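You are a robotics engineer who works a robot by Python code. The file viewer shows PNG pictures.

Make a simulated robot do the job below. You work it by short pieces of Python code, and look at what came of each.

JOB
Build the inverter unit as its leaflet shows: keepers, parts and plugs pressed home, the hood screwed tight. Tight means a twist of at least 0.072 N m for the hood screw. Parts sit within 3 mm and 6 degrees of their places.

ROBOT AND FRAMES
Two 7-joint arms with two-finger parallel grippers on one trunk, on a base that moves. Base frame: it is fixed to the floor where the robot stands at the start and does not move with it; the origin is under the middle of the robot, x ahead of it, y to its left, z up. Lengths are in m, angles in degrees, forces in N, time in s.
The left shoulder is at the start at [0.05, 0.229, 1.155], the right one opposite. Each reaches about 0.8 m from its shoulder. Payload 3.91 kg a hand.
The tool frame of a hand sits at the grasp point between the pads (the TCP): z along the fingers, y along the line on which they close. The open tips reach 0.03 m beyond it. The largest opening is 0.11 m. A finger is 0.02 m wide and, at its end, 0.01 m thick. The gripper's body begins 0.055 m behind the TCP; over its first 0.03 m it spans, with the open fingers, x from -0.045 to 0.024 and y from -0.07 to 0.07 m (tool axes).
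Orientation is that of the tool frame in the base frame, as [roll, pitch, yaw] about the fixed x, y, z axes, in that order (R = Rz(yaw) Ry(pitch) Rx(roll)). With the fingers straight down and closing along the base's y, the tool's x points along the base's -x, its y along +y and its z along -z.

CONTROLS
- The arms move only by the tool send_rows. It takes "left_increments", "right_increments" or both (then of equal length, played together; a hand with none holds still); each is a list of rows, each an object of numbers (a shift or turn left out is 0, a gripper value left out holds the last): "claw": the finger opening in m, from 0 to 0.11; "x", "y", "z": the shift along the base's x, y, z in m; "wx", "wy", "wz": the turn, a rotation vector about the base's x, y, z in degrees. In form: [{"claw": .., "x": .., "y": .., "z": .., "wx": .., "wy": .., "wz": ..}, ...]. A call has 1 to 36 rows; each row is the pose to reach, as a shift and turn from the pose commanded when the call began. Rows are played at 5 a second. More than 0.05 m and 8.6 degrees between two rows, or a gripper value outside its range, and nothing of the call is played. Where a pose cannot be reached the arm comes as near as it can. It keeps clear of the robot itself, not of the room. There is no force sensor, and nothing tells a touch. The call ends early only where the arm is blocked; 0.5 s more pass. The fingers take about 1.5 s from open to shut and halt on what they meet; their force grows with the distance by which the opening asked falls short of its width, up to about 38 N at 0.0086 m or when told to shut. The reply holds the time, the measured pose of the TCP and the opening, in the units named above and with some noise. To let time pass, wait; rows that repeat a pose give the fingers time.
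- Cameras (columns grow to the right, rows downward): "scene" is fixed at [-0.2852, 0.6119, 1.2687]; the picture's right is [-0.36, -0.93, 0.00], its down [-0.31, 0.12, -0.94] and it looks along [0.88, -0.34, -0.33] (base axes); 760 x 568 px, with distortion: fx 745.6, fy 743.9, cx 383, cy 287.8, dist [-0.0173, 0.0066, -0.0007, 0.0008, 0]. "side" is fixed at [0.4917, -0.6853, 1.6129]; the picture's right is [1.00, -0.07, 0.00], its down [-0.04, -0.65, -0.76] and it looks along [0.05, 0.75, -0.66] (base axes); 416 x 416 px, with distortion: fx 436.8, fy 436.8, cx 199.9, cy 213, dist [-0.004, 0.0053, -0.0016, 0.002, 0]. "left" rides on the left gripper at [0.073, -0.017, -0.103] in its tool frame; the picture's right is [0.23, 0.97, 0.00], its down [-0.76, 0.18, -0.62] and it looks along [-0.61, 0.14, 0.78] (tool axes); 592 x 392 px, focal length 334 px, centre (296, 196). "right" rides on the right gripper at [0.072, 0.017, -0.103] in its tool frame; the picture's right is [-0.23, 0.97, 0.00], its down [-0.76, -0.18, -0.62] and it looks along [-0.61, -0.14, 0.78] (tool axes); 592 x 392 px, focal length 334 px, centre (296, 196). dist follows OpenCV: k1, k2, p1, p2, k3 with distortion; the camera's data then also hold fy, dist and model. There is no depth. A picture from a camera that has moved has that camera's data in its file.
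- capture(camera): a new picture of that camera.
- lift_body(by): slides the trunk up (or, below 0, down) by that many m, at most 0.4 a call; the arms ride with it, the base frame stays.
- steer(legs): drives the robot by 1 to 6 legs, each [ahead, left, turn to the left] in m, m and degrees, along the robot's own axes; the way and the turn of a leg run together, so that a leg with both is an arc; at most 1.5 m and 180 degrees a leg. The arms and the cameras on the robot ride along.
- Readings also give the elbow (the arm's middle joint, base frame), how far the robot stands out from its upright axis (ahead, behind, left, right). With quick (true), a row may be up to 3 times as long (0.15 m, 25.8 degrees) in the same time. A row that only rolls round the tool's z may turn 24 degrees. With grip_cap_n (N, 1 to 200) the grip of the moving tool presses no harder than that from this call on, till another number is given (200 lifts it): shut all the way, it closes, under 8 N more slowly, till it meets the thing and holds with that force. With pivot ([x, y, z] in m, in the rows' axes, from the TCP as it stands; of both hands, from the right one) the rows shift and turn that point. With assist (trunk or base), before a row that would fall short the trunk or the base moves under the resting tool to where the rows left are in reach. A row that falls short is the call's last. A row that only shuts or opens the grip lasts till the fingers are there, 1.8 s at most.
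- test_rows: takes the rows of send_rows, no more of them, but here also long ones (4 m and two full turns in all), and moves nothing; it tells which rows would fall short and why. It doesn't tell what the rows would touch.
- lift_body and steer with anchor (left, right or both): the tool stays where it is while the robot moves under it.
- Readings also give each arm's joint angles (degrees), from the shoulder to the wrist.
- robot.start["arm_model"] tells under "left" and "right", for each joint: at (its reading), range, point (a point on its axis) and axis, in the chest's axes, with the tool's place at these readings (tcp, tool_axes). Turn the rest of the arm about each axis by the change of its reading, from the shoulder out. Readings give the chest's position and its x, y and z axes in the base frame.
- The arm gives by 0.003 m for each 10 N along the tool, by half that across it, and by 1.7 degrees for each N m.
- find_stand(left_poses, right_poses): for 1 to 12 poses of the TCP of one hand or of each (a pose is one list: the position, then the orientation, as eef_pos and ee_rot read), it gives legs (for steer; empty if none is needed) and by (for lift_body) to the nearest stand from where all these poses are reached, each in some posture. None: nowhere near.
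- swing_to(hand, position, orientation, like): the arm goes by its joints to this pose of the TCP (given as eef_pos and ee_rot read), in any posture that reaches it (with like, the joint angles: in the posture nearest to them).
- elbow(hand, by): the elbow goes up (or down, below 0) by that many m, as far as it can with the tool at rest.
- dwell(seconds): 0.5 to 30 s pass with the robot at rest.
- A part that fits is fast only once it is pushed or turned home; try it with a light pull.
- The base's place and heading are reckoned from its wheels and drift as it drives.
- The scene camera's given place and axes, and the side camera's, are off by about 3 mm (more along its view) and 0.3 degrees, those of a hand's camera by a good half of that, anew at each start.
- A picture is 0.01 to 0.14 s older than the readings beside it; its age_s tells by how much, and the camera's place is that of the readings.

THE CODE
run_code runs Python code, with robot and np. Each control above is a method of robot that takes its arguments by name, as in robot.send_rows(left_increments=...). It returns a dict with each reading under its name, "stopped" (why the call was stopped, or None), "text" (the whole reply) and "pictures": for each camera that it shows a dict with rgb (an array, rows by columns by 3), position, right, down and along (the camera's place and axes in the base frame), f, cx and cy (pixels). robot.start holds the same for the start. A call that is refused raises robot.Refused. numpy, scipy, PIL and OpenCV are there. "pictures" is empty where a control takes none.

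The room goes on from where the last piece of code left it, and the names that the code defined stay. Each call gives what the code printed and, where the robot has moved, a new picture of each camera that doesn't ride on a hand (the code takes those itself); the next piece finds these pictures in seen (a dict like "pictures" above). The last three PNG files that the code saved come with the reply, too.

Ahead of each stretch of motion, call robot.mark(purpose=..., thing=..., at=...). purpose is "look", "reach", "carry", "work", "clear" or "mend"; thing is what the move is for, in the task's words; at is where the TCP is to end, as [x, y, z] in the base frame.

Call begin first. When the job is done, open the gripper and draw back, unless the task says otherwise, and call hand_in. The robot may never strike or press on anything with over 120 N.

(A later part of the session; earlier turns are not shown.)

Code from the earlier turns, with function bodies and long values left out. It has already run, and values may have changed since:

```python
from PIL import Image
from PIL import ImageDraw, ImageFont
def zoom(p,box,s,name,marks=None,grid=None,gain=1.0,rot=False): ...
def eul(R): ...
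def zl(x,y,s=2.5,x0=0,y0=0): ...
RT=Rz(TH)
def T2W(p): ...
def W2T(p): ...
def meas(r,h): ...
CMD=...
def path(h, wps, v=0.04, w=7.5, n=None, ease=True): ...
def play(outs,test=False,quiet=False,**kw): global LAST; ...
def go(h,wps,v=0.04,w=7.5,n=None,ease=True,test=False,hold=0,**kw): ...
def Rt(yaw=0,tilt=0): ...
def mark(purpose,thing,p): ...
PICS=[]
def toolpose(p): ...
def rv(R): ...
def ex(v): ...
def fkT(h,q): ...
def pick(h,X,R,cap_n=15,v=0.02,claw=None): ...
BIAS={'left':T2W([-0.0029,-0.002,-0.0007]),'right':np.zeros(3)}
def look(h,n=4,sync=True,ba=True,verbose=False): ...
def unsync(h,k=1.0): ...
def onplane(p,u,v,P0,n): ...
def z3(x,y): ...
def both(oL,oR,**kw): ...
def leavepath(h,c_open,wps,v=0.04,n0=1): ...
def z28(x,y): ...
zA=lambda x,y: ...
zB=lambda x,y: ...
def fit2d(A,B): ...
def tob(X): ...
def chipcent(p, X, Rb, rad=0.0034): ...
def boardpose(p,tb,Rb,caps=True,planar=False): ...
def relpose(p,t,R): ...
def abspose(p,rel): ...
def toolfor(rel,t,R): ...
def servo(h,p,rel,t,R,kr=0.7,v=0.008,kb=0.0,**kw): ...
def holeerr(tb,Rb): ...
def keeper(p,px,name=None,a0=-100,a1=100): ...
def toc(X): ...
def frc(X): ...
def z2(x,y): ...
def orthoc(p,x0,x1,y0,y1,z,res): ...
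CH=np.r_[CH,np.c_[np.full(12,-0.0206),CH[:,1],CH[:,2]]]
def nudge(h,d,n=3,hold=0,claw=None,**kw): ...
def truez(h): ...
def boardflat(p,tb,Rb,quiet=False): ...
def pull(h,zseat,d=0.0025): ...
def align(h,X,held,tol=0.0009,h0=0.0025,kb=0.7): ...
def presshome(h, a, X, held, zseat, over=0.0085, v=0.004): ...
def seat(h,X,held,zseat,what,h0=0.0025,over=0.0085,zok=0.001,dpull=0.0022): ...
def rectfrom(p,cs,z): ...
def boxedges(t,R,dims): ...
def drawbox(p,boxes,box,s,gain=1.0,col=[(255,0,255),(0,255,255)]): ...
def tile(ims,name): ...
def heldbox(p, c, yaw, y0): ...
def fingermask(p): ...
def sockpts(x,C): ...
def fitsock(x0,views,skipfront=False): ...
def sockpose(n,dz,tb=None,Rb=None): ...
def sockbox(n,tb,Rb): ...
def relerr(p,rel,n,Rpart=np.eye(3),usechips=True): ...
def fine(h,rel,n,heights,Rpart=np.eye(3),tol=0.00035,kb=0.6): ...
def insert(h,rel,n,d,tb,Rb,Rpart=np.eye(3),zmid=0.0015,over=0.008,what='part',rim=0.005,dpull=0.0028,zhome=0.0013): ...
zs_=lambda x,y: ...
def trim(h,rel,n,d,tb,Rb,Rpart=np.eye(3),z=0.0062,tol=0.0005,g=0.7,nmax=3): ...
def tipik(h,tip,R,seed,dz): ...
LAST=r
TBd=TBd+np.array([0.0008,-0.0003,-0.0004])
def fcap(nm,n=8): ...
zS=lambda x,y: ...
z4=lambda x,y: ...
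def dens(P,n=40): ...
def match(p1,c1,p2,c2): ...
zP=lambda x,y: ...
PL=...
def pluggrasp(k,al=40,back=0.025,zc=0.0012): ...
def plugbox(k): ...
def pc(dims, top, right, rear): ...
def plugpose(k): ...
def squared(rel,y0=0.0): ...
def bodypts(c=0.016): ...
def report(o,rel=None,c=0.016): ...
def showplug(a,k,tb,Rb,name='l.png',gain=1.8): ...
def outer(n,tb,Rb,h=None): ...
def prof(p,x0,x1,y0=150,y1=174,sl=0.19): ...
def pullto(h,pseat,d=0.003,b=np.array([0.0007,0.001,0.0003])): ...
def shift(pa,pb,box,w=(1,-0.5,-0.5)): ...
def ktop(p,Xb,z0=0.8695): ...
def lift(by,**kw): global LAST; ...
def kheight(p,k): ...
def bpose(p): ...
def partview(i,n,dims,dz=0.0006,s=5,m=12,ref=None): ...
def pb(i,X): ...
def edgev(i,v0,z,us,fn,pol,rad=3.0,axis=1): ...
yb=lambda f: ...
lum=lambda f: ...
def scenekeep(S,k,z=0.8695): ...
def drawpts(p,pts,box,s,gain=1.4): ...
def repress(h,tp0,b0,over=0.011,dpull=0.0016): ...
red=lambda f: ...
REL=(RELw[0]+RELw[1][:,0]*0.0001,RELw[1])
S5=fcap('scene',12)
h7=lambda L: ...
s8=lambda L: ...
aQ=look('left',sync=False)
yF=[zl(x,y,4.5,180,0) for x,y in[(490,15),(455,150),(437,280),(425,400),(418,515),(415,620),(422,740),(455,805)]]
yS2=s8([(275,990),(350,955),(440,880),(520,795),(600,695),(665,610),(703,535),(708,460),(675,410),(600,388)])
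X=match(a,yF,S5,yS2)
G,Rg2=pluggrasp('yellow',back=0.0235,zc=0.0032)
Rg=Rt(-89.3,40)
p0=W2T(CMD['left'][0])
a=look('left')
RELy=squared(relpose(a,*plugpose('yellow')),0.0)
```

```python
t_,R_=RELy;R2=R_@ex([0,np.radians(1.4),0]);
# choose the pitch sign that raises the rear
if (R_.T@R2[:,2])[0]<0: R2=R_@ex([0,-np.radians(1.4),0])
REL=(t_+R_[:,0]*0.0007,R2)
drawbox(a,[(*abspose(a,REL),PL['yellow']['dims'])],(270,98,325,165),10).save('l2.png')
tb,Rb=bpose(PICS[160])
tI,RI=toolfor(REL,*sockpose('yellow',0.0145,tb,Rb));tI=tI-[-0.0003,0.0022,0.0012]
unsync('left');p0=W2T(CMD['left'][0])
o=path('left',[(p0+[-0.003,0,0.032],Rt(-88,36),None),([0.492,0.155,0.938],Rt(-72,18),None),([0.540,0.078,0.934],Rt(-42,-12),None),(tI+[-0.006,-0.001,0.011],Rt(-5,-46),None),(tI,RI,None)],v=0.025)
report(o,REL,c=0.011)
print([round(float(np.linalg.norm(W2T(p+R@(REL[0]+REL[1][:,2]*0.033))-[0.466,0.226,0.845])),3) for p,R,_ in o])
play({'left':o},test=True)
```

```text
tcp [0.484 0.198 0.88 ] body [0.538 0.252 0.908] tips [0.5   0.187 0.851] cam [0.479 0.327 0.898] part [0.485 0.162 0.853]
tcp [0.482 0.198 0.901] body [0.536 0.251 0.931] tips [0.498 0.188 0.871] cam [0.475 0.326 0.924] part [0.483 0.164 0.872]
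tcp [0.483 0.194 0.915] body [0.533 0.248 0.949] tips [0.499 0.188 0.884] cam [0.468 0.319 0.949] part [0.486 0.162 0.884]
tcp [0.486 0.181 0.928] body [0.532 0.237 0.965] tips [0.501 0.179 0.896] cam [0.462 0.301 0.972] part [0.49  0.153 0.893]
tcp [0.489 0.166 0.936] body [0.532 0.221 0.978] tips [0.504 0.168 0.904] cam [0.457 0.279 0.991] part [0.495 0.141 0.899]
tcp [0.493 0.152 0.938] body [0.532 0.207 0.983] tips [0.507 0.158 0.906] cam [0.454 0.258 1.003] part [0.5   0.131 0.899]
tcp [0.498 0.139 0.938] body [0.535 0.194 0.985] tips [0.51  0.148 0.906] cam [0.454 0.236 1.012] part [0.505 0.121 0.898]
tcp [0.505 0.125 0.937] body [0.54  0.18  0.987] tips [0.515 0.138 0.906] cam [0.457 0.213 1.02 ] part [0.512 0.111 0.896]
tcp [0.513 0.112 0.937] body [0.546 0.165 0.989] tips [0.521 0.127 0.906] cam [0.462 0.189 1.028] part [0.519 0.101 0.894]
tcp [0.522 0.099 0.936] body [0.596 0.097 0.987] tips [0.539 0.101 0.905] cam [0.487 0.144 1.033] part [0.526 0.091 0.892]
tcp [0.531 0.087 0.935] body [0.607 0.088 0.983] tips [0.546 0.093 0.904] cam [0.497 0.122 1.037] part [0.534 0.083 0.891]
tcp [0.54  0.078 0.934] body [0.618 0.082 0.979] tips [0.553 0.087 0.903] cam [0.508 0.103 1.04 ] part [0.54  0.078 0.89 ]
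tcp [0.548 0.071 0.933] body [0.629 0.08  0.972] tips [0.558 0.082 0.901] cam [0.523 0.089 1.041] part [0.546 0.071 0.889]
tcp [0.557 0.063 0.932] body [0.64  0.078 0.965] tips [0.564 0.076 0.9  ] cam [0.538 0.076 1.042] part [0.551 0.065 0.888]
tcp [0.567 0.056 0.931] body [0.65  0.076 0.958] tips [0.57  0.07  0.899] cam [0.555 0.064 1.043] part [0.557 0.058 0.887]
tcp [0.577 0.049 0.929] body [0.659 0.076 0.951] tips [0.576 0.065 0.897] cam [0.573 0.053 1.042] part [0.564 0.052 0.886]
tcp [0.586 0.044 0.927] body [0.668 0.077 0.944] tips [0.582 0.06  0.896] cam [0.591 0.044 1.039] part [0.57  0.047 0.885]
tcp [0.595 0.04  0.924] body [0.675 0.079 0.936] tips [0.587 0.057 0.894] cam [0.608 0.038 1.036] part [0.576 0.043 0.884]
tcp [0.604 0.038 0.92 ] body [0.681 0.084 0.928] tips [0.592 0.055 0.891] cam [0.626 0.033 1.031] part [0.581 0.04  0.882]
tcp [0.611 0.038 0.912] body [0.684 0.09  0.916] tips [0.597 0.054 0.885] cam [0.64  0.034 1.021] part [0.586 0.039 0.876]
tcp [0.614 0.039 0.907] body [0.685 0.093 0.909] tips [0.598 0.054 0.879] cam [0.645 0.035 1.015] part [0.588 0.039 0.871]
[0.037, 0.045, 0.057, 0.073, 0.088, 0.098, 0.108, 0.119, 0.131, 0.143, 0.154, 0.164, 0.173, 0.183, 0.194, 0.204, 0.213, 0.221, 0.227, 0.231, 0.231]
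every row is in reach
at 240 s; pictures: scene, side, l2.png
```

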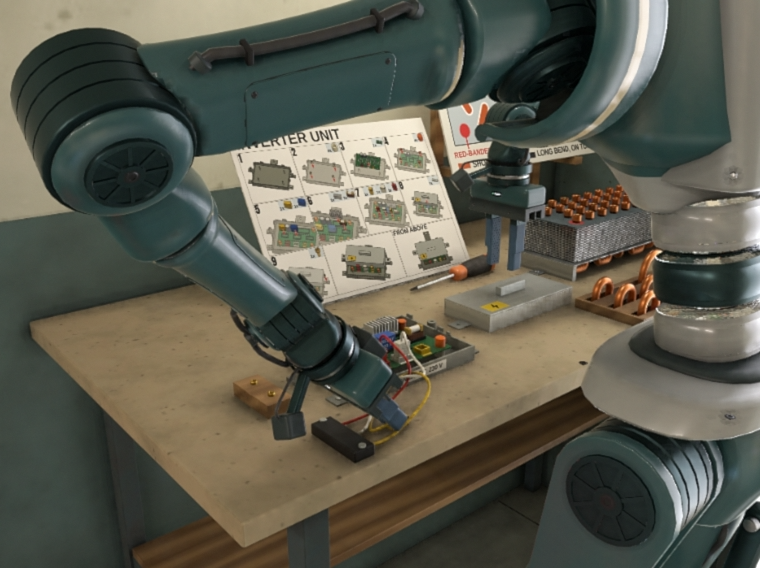

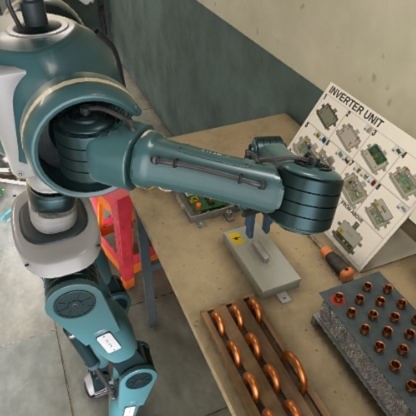

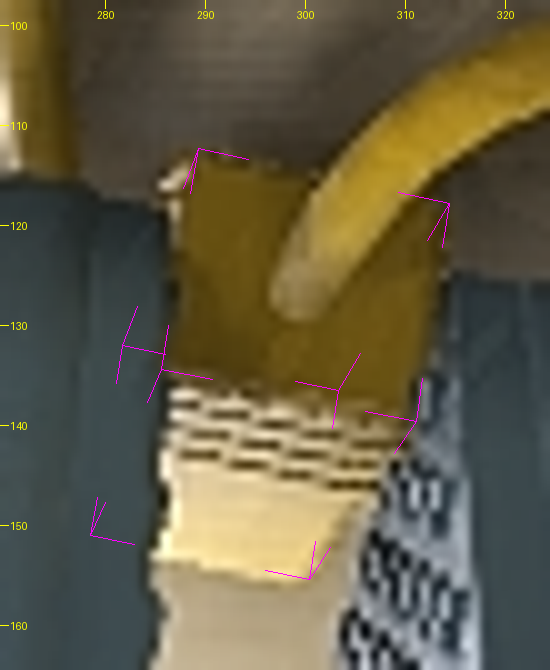

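```python
mark('carry','yellow plug',toolfor(REL,*sockpose('yellow',0.0,tb,Rb))[0])
go('left',[(p0+[-0.003,0,0.032],Rt(-88,36),None),([0.488,0.155,0.938],Rt(-72,18),None),([0.528,0.072,0.934],Rt(-42,-12),None)],v=0.025)
a=look('left',sync=False);zoom(a,(0,0,592,392),2,'l.png')
S6=fcap('scene',12);zoom(S6,(335,310,465,455),7,'s.png',gain=1.1)
```

```text
left t=241.5 meas(T)=[0.4875 0.1627 0.9379] cmd(T)=[0.528 0.072 0.934] err_mm=[-40.5  90.7   3.9] rot_err=[-27.62 -16.92 -30.41] grip=0.0107 q=[59.5, 72.1, -103.6, 143.7, 47.2, -54.2, 5.8] chestz=1.271
pic 169 left specks (30, 16, array([-0.3,  0.1])) tool(T) [0.4882 0.1635 0.9364] -cmd [-39.8  91.5   2.4] bias [-39.8  91.5   2.4] rot-cmd [-27.66 -16.93 -30.39] ZT 0.8399
at 241 s; pictures: scene, side, l.png, s.png
```

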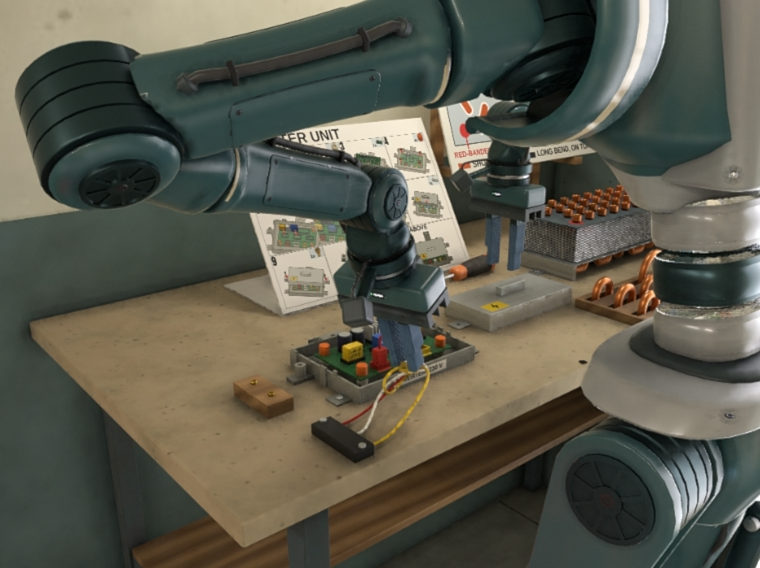

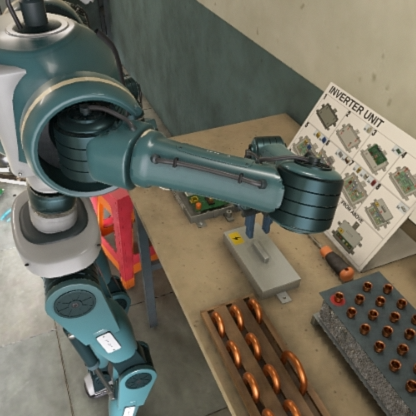

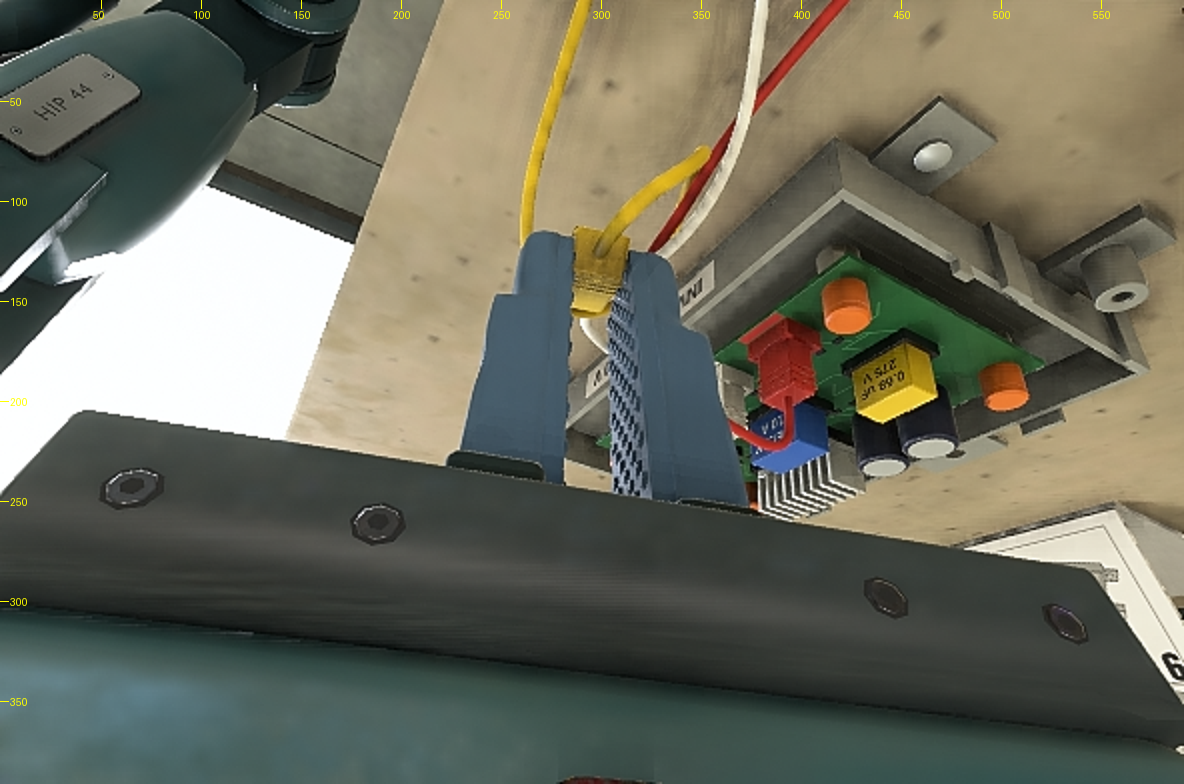

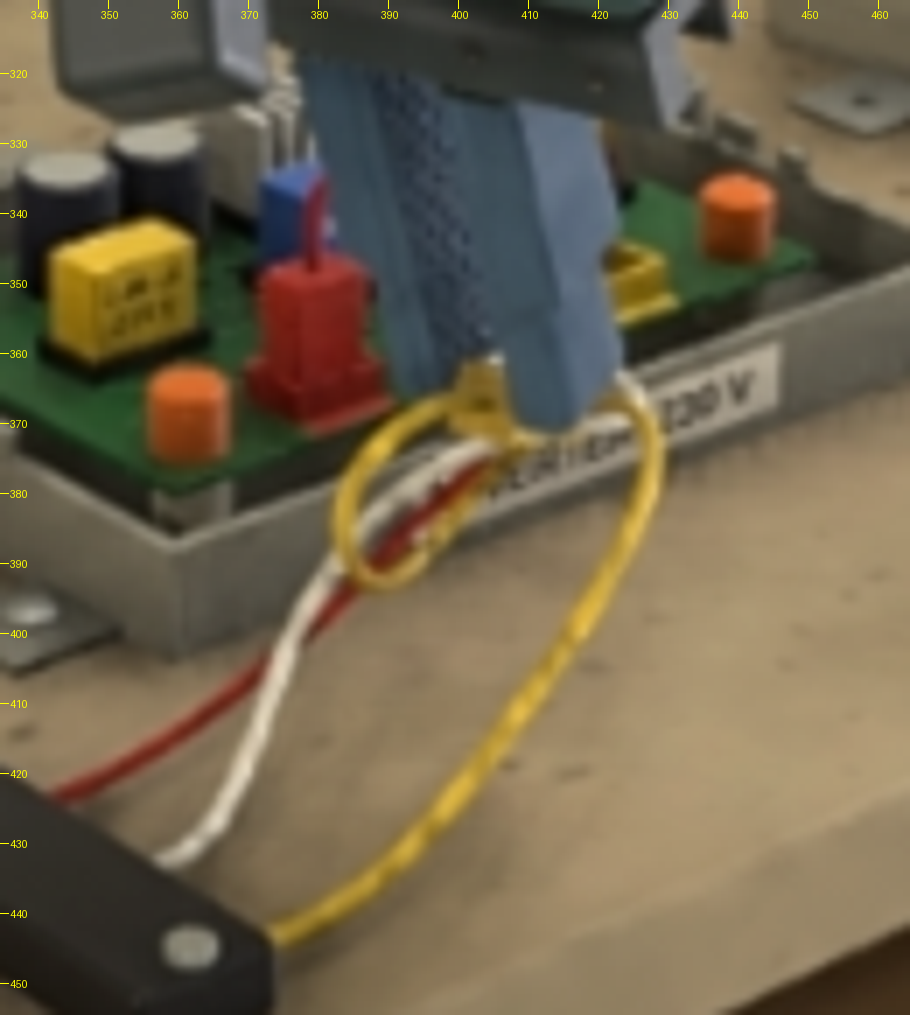

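```python
print(LAST['text'][-400:])
pm,Rm=meas(LAST,'left');CMD['left']=[(pm+T2W(toolpose(a)[0]))/2-T2W([0,0.0005,0.0005]),Rm,0.0];BIAS['left']=np.zeros(3)
Rr=RT.T@Rm;print('yaw,tilt',np.degrees(np.arctan2(Rr[1,1],Rr[0,1]))-90,np.degrees(np.arccos(-Rr[2,2])))
wps=[([0.503,0.135,0.937],Rt(-66,10),None),([0.532,0.075,0.934],Rt(-42,-12),None)]
o=path('left',wps,v=0.022);report(o,REL,c=0.011);play({'left':o},test=True)
```

```text
-112.4, 113.0, -102.3, 68.5, -18.1]
right_elbow: [0.6574, -0.2458, 1.2527]
left joints allow a turn about the tool's z of: [190.0, -170.0]
trunk travel left (down, up): [-0.491, 0.012]
robot x, y, heading: [0.2461, 0.0695, 19.3]
stands out: [0.447, 0.295, 0.577, 0.499]
chest position: [0.2482, 0.0672, 1.271]
chest axes: [[0.9435, 0.3313, 0.0002], [-0.3313, 0.9435, -0.0002], [-0.0002, 0.0001, 1.0]]
yaw,tilt -73.37101390500617 20.00599316667769
tcp [0.491 0.157 0.937] body [0.531 0.212 0.981] tips [0.505 0.162 0.905] cam [0.453 0.265 0.999] part [0.498 0.135 0.899]
tcp [0.499 0.143 0.937] body [0.537 0.197 0.985] tips [0.512 0.151 0.905] cam [0.456 0.242 1.009] part [0.506 0.125 0.897]
tcp [0.506 0.129 0.937] body [0.542 0.181 0.988] tips [0.517 0.141 0.906] cam [0.459 0.218 1.019] part [0.513 0.114 0.895]
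tcp [0.513 0.115 0.937] body [0.547 0.167 0.989] tips [0.522 0.13  0.906] cam [0.463 0.195 1.027] part [0.519 0.104 0.894]
tcp [0.52  0.102 0.936] body [0.592 0.098 0.989] tips [0.537 0.103 0.906] cam [0.484 0.148 1.033] part [0.524 0.094 0.893]
tcp [0.526 0.089 0.935] body [0.601 0.089 0.984] tips [0.541 0.094 0.904] cam [0.491 0.126 1.036] part [0.529 0.085 0.891]
tcp [0.53  0.079 0.934] body [0.608 0.081 0.98 ] tips [0.544 0.087 0.903] cam [0.498 0.106 1.039] part [0.532 0.077 0.89 ]
tcp [0.532 0.075 0.934] body [ 0.536 -0.003  0.978] tips [0.531 0.069 0.903] cam [0.482 0.079 1.04 ] part [0.533 0.074 0.889]
every row is in reach
at 241 s; pictures: scene, side
```

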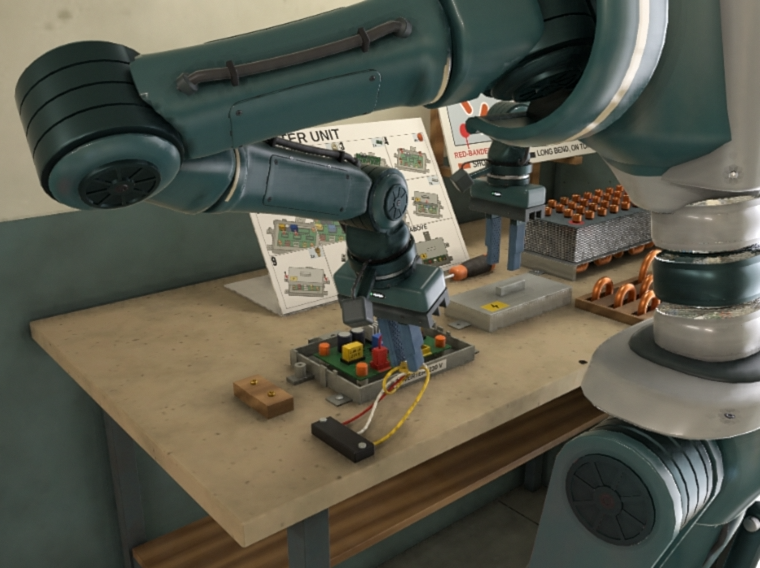

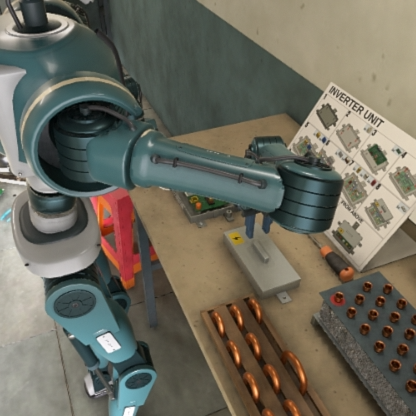

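```python
play({'left':o})
a=look('left',sync=False);zoom(a,(0,0,592,392),2,'l.png')
S6=fcap('scene',12);zoom(S6,(335,310,465,455),7,'s.png',gain=1.1)
```

```text
left t=243.5 meas(T)=[0.5321 0.0731 0.9346] cmd(T)=[0.532 0.075 0.934] err_mm=[ 0.1 -1.9  0.6] rot_err=[ 0.06  0.21 -0.18] grip=0.0107 q=[64.0, 29.0, -94.2, 119.9, 71.3, -94.9, 50.2] chestz=1.2695
pic 170 left specks (49, 43, array([0.4, 0.5])) tool(T) [0.5326 0.0738 0.9348] -cmd [ 0.6 -1.2  0.8] bias [ 0.6 -1.2  0.8] rot-cmd [ 0.1   0.28 -0.15] ZT 0.8399
at 243 s; pictures: scene, side, l.png, s.png
```

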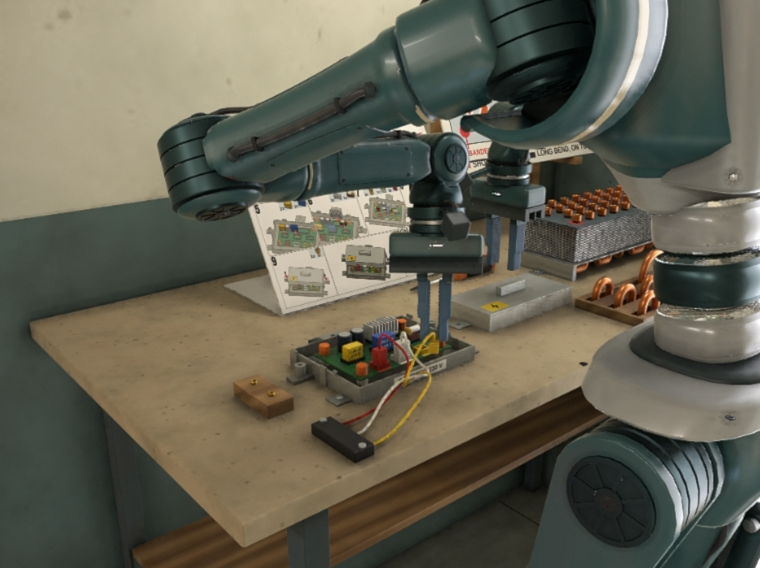

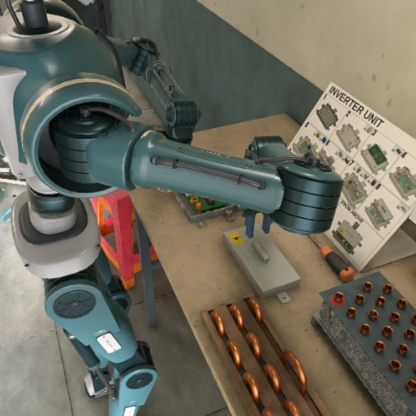

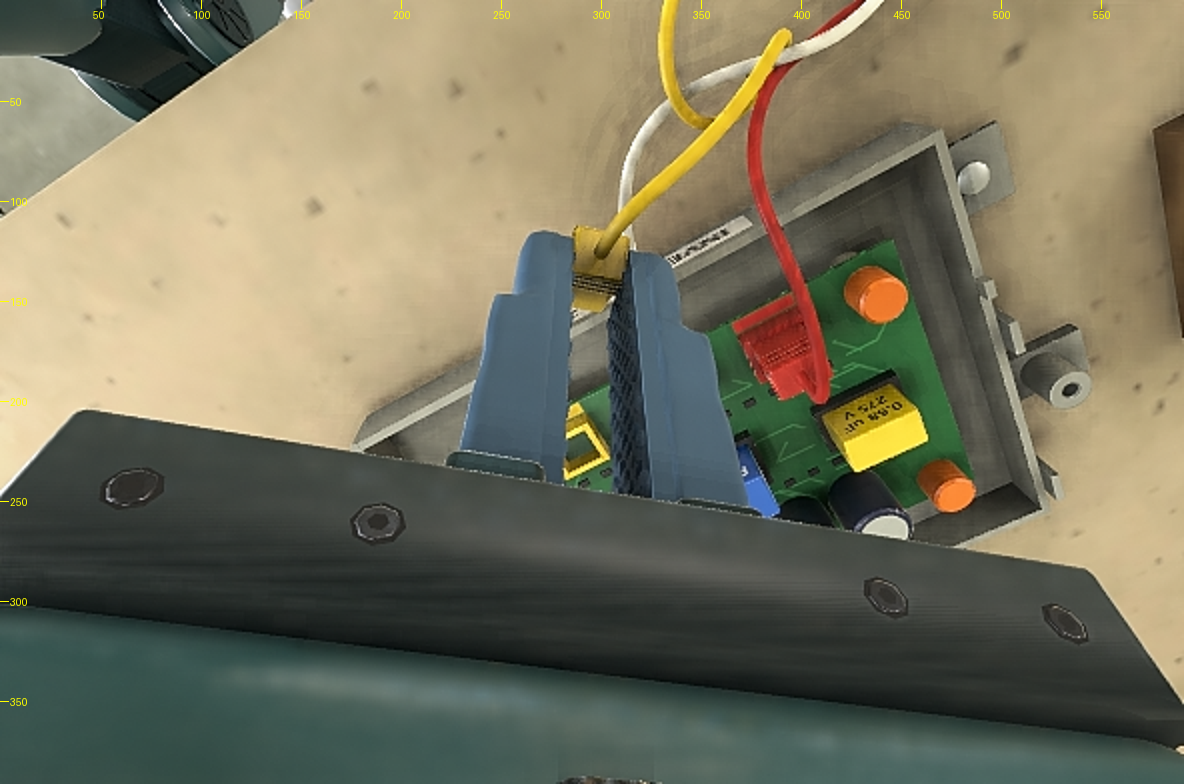

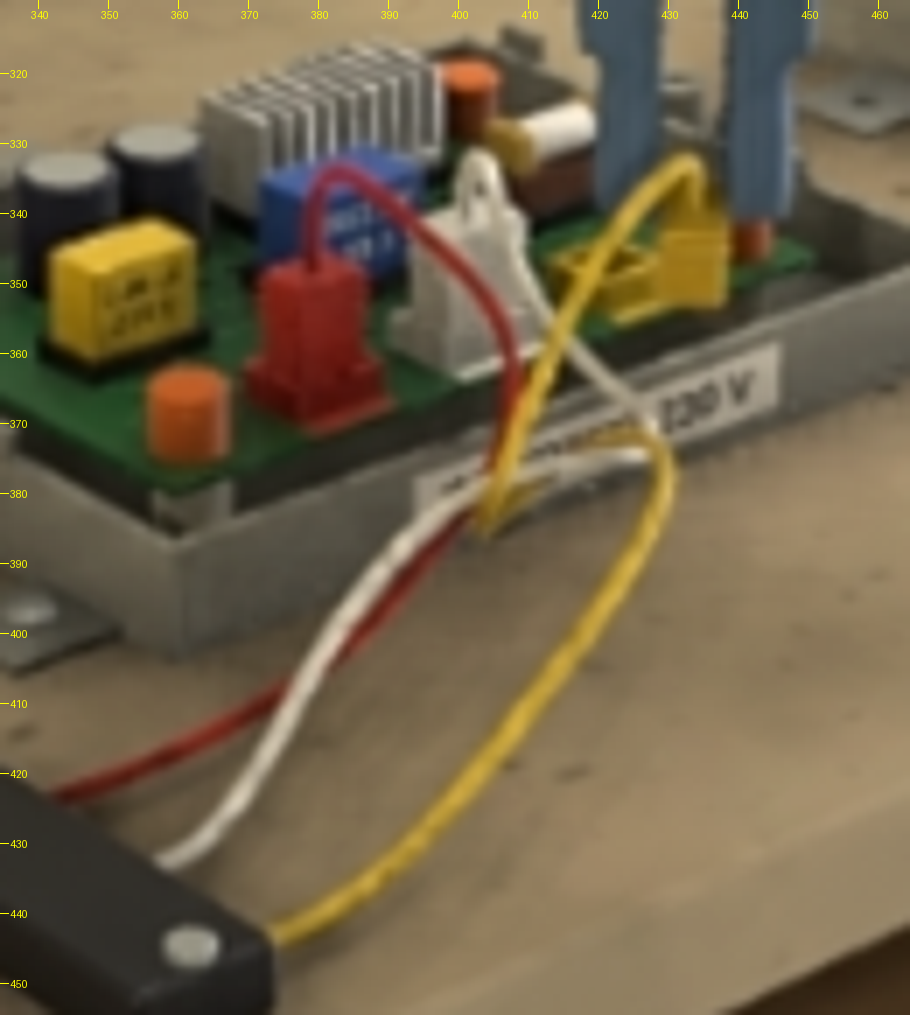

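```python
tI,RI=toolfor(REL,*sockpose('yellow',0.0145,tb,Rb))
o=path('left',[([0.572,0.050,0.926],Rt(-19,-33),None),(tI+[-0.018,0.002,0.006],RI,None)],v=0.02)
report(o,REL,c=0.011);r_=play({'left':o},test=True)
assert 'every row' in r_['text']
play({'left':o})
a=look('left',sync=False);zoom(a,(0,0,592,392),2,'l.png')
S6=fcap('scene',12);zoom(S6,(335,310,465,455),7,'s.png',gain=1.1)
```

```text
tcp [0.535 0.073 0.934] body [0.614 0.078 0.976] tips [0.547 0.083 0.902] cam [0.505 0.095 1.04 ] part [0.535 0.073 0.889]
tcp [0.544 0.067 0.933] body [0.624 0.077 0.971] tips [0.553 0.078 0.901] cam [0.519 0.083 1.042] part [0.54  0.068 0.888]
tcp [0.552 0.061 0.931] body [0.634 0.076 0.964] tips [0.558 0.074 0.899] cam [0.534 0.071 1.042] part [0.546 0.063 0.887]
tcp [0.56  0.056 0.929] body [0.643 0.077 0.958] tips [0.563 0.071 0.898] cam [0.549 0.06  1.041] part [0.551 0.06  0.886]
tcp [0.568 0.052 0.927] body [0.651 0.078 0.951] tips [0.568 0.068 0.896] cam [0.564 0.051 1.04 ] part [0.556 0.056 0.885]
tcp [0.575 0.049 0.925] body [0.657 0.082 0.944] tips [0.571 0.066 0.894] cam [0.579 0.045 1.038] part [0.559 0.053 0.884]
tcp [0.582 0.046 0.922] body [0.661 0.086 0.936] tips [0.574 0.063 0.892] cam [0.594 0.042 1.034] part [0.563 0.05  0.882]
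tcp [0.588 0.044 0.919] body [0.665 0.091 0.927] tips [0.577 0.061 0.89 ] cam [0.609 0.04  1.03 ] part [0.566 0.046 0.88 ]
tcp [0.594 0.043 0.915] body [0.666 0.096 0.919] tips [0.579 0.059 0.888] cam [0.622 0.039 1.025] part [0.569 0.044 0.878]
tcp [0.596 0.043 0.914] body [0.667 0.097 0.917] tips [0.58  0.058 0.887] cam [0.626 0.04  1.023] part [0.57  0.043 0.878]
every row is in reach
left t=246.0 meas(T)=[0.5945 0.0421 0.9148] cmd(T)=[0.5955 0.0428 0.914 ] err_mm=[-1.  -0.7  0.8] rot_err=[-0.2   0.14  0.16] grip=0.0107 q=[60.4, 15.4, -87.8, 71.3, 105.2, -102.9, 57.5] chestz=1.2714
pic 171 left specks (55, 35, array([-0.1, -1. ])) tool(T) [0.5943 0.041  0.9156] -cmd [-1.2 -1.8  1.6] bias [-1.2 -1.8  1.6] rot-cmd [-0.23  0.14  0.13] ZT 0.8399
at 246 s; pictures: scene, side, l.png, s.png
```

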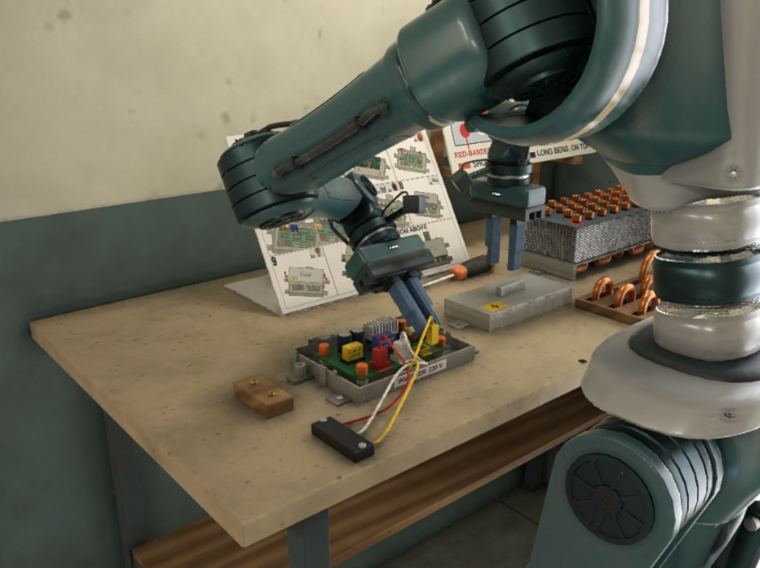

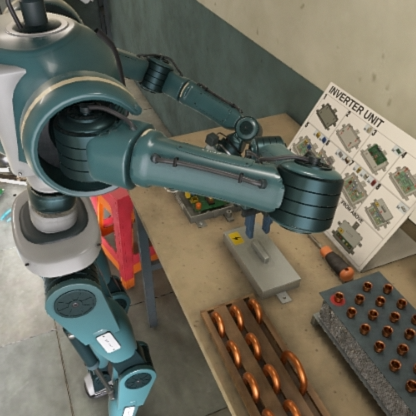

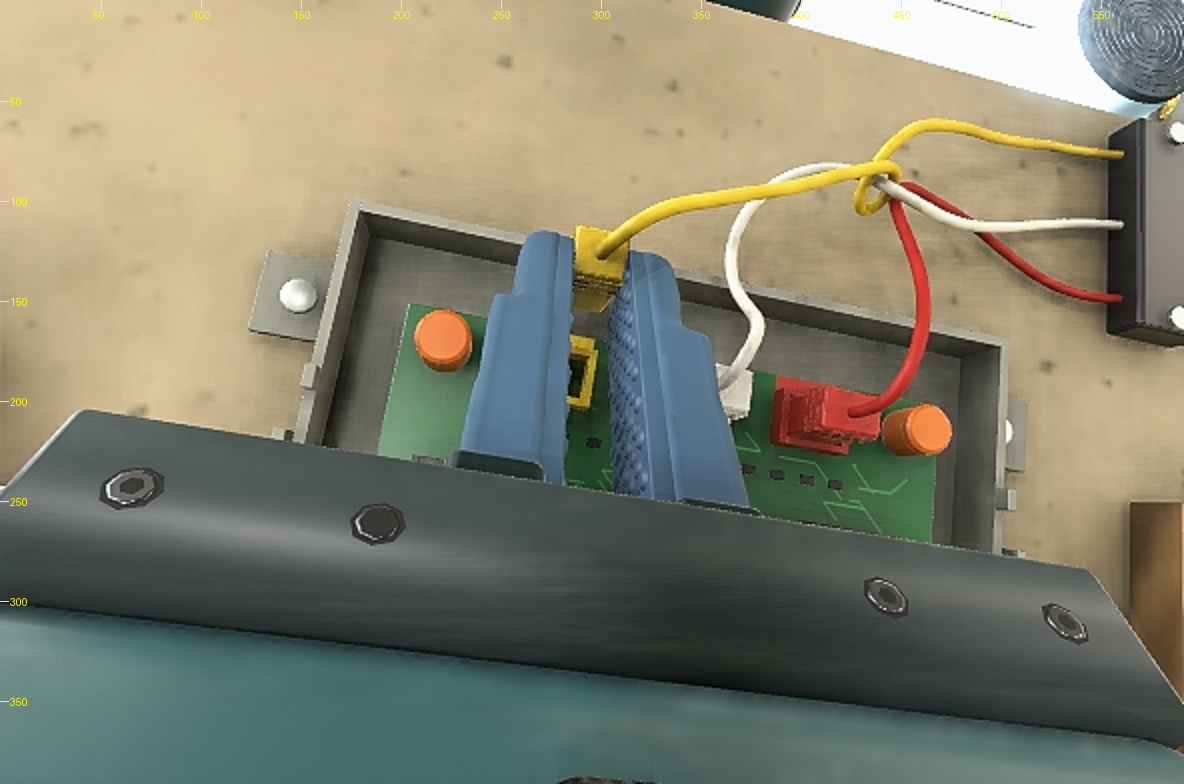

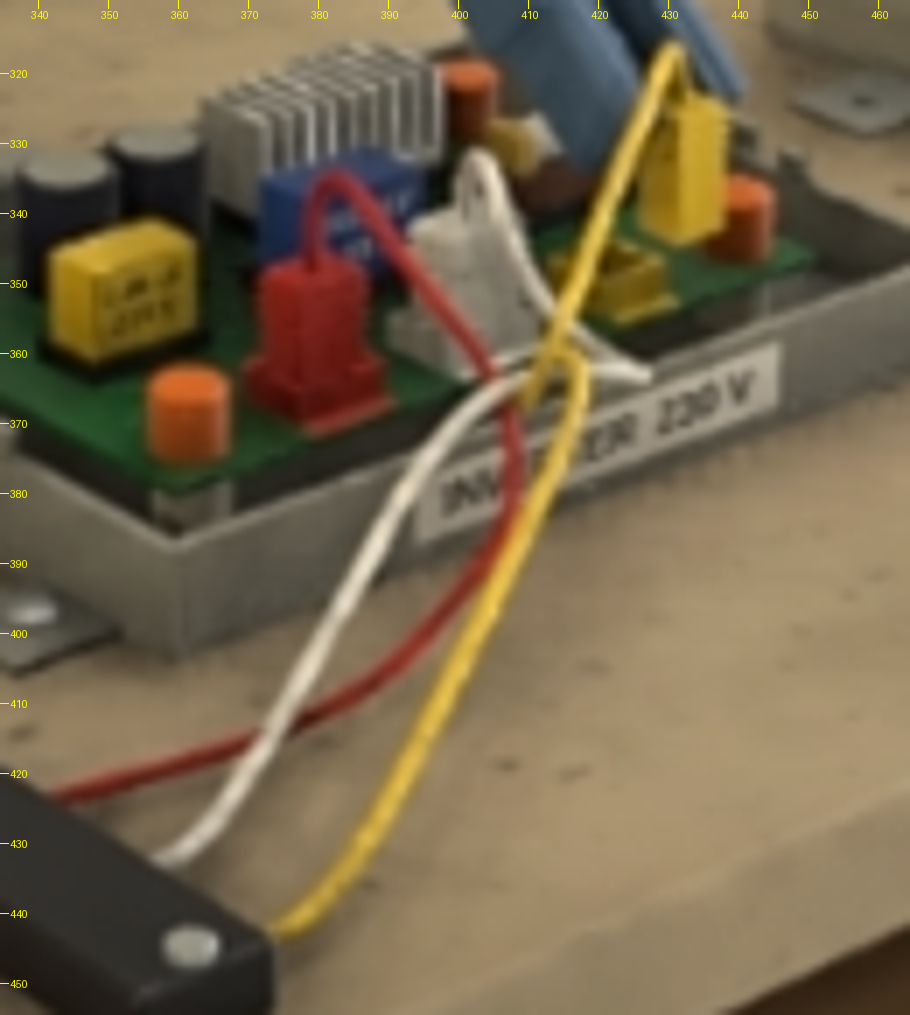

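```python
tI,RI2=toolfor(REL,*sockpose('yellow',0.0125,tb,Rb))
go('left',[(tI-[-0.0008,-0.001,0.0012],None,None)],v=0.01)
a=look('left')
def relerr2(p,rel,n,minchips=4):
    tb_,Rb_=BLAST
    nn=sum(chipcent(p,tb_+Rb_@X,Rb_) is not None for X in CH)
    if nn>=minchips:
        t2,R2=boardflat(p,tb_,Rb_,True);tb_,Rb_=t2,R2
    t,R=abspose(p,rel);s0,_=sockpose(n,0,tb_,Rb_);d=Rb_.T@(t-s0);r=np.degrees(rv(R@Rb_.T))
    print(f'  {n}: chips {nn} off mm {(d*1000).round(2)} rot {r.round(2)} (board {((tb_-TBd)*1000).round(2)})');return d,r,tb_,Rb_
BLAST=(tb,Rb)
d,r,tb,Rb=relerr2(a,REL,'yellow')
zoom(a,(0,0,592,392),2,'l2.png');showplug(a,'yellow',tb,Rb,gain=1.4)
```

```text
left t=247.1 meas(T)=[0.6133 0.0405 0.9034] cmd(T)=[0.6143 0.0418 0.9048] err_mm=[-1.  -1.3 -1.4] rot_err=[-0.13  0.24 -0.01] grip=0.0107 q=[60.6, 12.2, -87.9, 63.4, 104.2, -104.2, 52.7] chestz=1.2714
pic 172 left specks (46, 31, array([-0.3,  0.2])) tool(T) [0.6131 0.0403 0.9047] -cmd [-1.3 -1.5 -0.1] bias [-1.3 -1.5 -0.1] rot-cmd [-0.12  0.26 -0.15] ZT 0.8398
  yellow: chips 5 off mm [-0.7   0.17 10.36] rot [-0.12  0.26 -0.05] (board [-1.    0.35  1.37])
at 247 s; pictures: scene, side, l2.png, l.png
```

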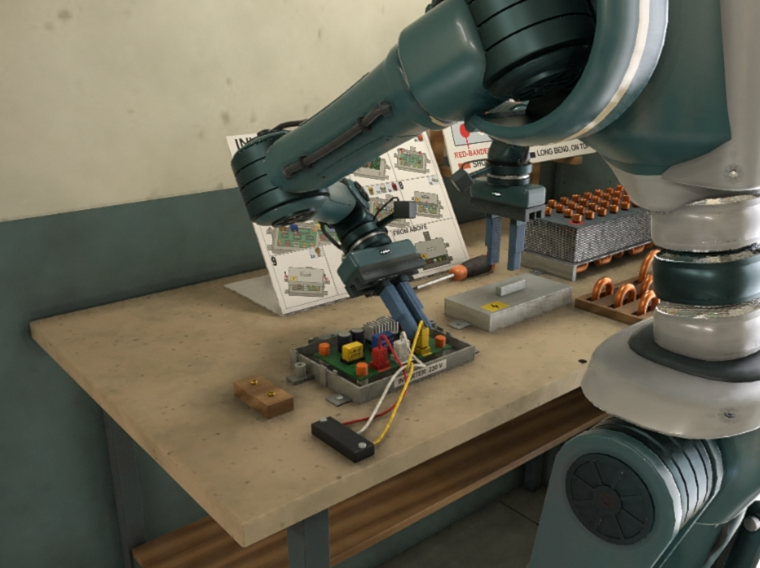

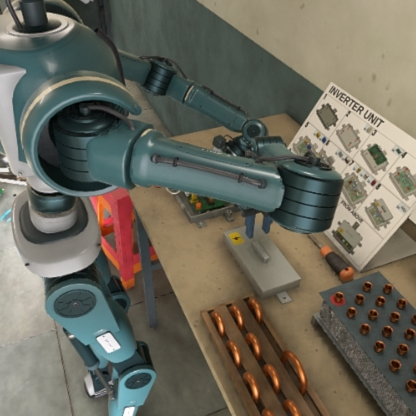

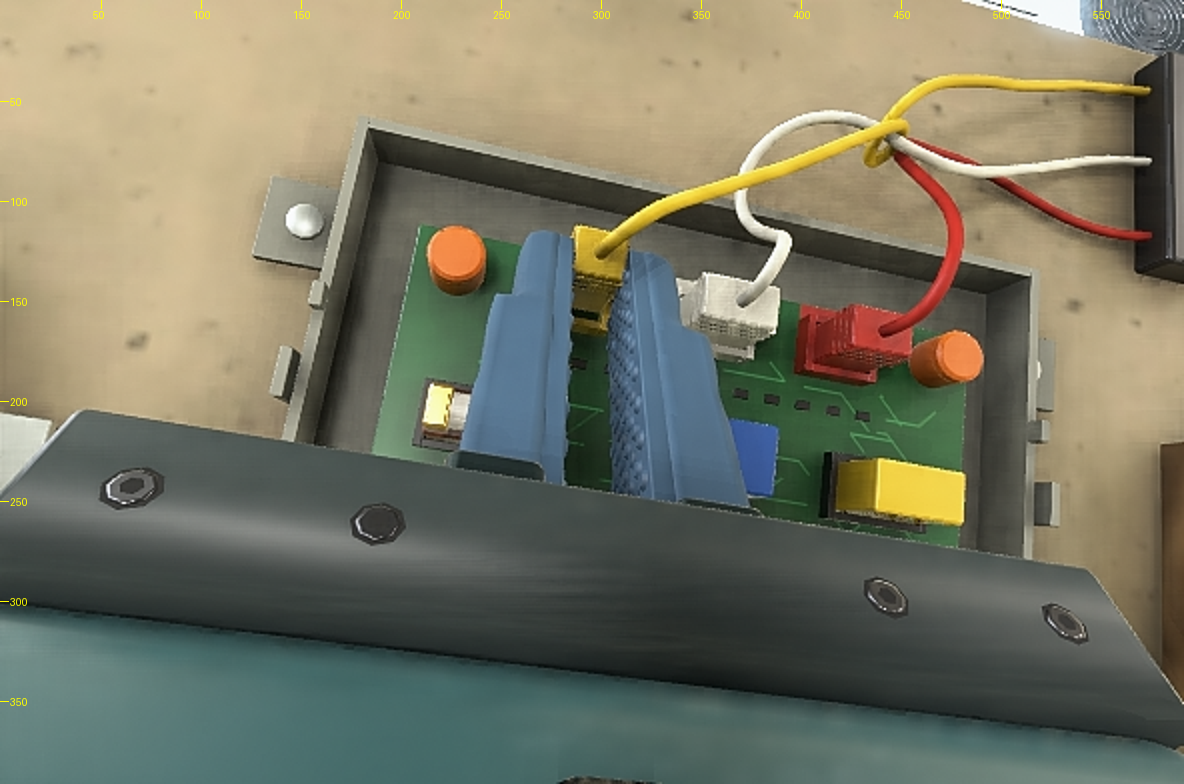

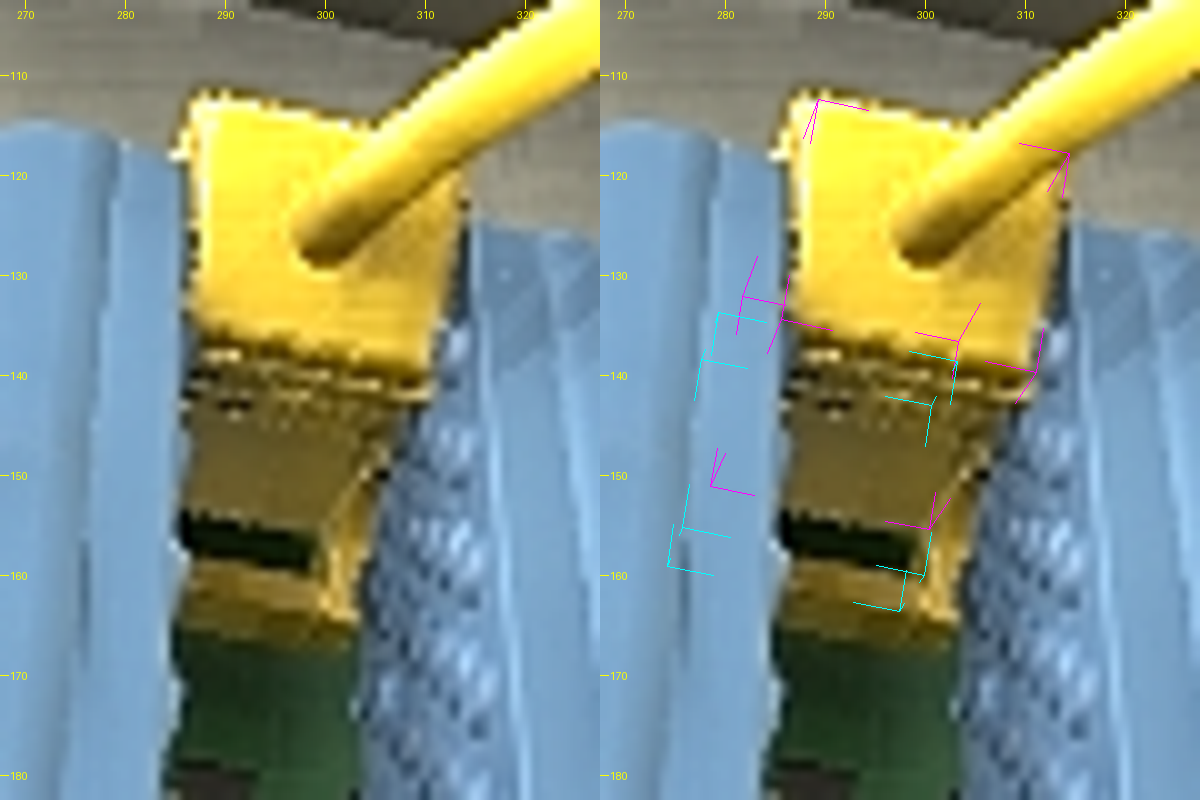

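```python
tb,Rb=BLAST
def relfix(p,rel,n):
    t,R=abspose(p,rel);s0,_=sockpose(n,0,tb,Rb);d=Rb.T@(t-s0);print('  off mm',(d*1000).round(2),'rot',np.degrees(rv(R@Rb.T)).round(2));return d
d=relfix(a,REL,'yellow')
b0=W2T(BIAS['left']).copy()
nudge('left',[0.0003,0.0001,0.0025-d[2]],n=3)
a=look('left');d=relfix(a,REL,'yellow')
showplug(a,'yellow',tb,Rb,gain=1.4)
```

```text
off mm [-0.62 -0.55 11.31] rot [-0.12  0.26 -0.15]
left t=248.0 meas(T)=[0.6141 0.0395 0.9   ] cmd(T)=[0.6134 0.0404 0.8959] err_mm=[ 0.8 -0.9  4.1] rot_err=[-0.32  0.74 -0.09] grip=0.0107 q=[60.2, 11.5, -88.0, 61.5, 104.0, -104.4, 51.2] chestz=1.2715
pic 173 left specks (40, 31, array([0.5, 0.4])) tool(T) [0.6144 0.0409 0.8999] -cmd [1.  0.5 4. ] bias [-0.2 -1.   3.9] rot-cmd [-0.29  0.69 -0.19] ZT 0.8399
  off mm [ 0.42 -0.04  6.71] rot [-0.29  0.69 -0.19]
at 248 s; pictures: scene, side, l.png
```

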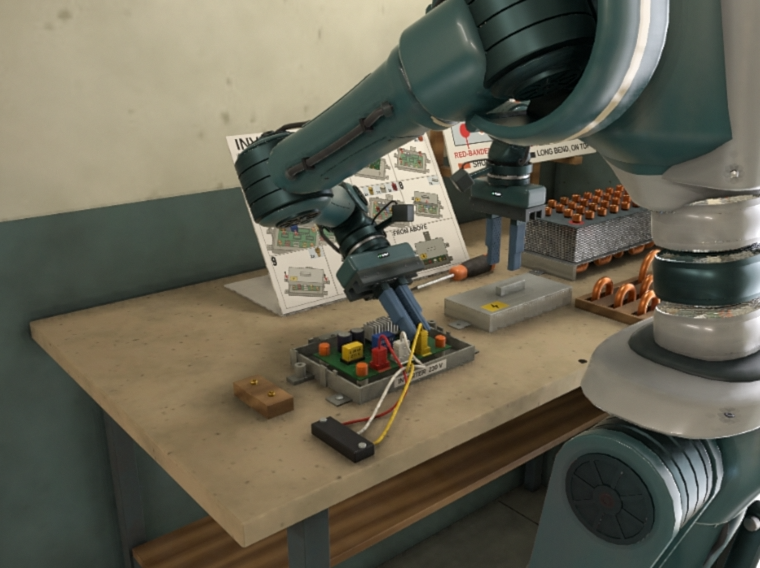

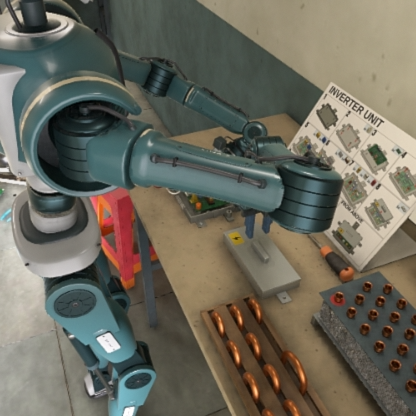

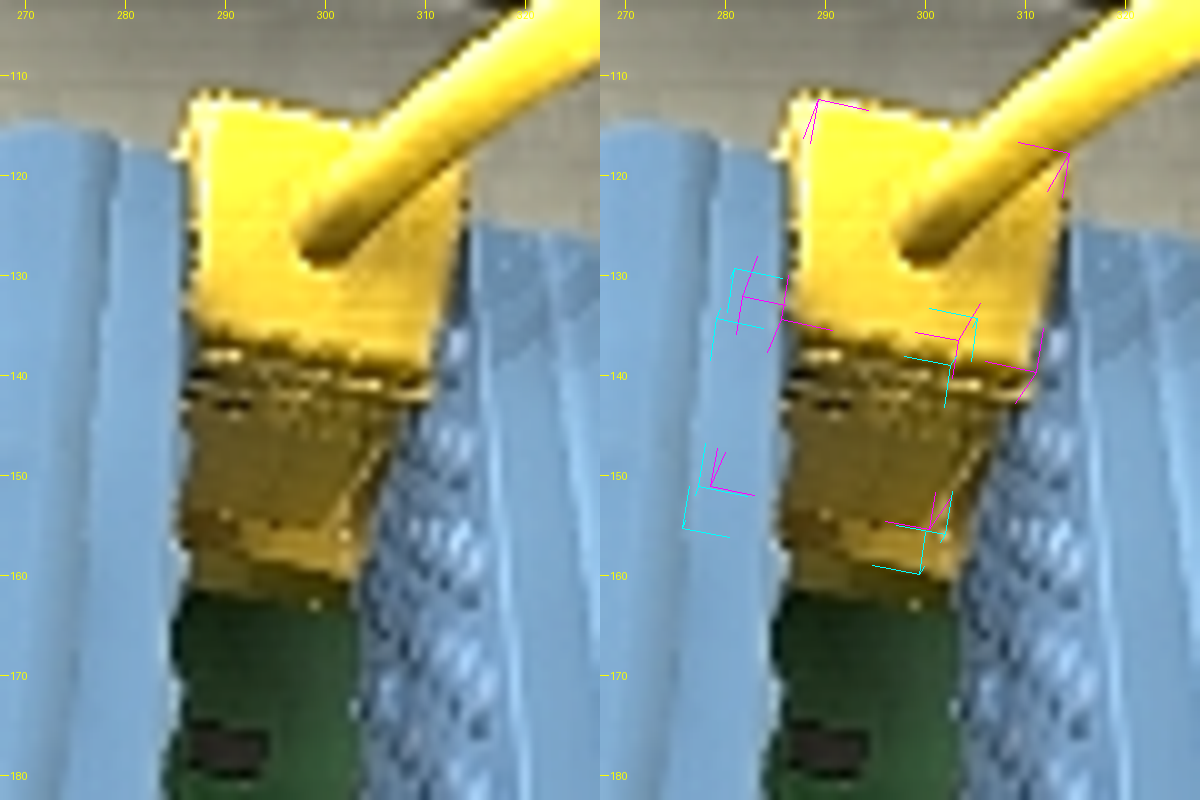

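```python
def plotprof(items,name='l.png',y0=148,y1=170):
    im=Image.new('RGB',(1100,170*len(items)),'white');dr=ImageDraw.Draw(im)
    for k,(i,x0,x1) in enumerate(items):
        ys,P_=prof(PICS[i],x0,x1,y0,y1);sc=160/P_.max()
        for c,col in enumerate(('red','green','blue')):
            dr.line([((y-y0)*50,170*(k+1)-v*sc) for y,v in zip(ys,P_[:,c])],fill=col)
        for y in range(y0,y1): dr.line([((y-y0)*50,170*k),((y-y0)*50,170*k+170)],fill=(220,220,220));dr.text(((y-y0)*50+2,170*k+2),str(y),fill='black')
        dr.text((5,170*k+20),str(i),fill='black')
    im.save(name)
plotprof([(171,291,298),(172,291,298),(173,291,298),(160,296,304),(161,296,304)])
tile([zoom(PICS[i],(282,143,312,168),14,'tmp.jpg',gain=2.0) for i in(172,173)],'l2.png')
```

```text
at 248 s; pictures: l.png, l2.png
```

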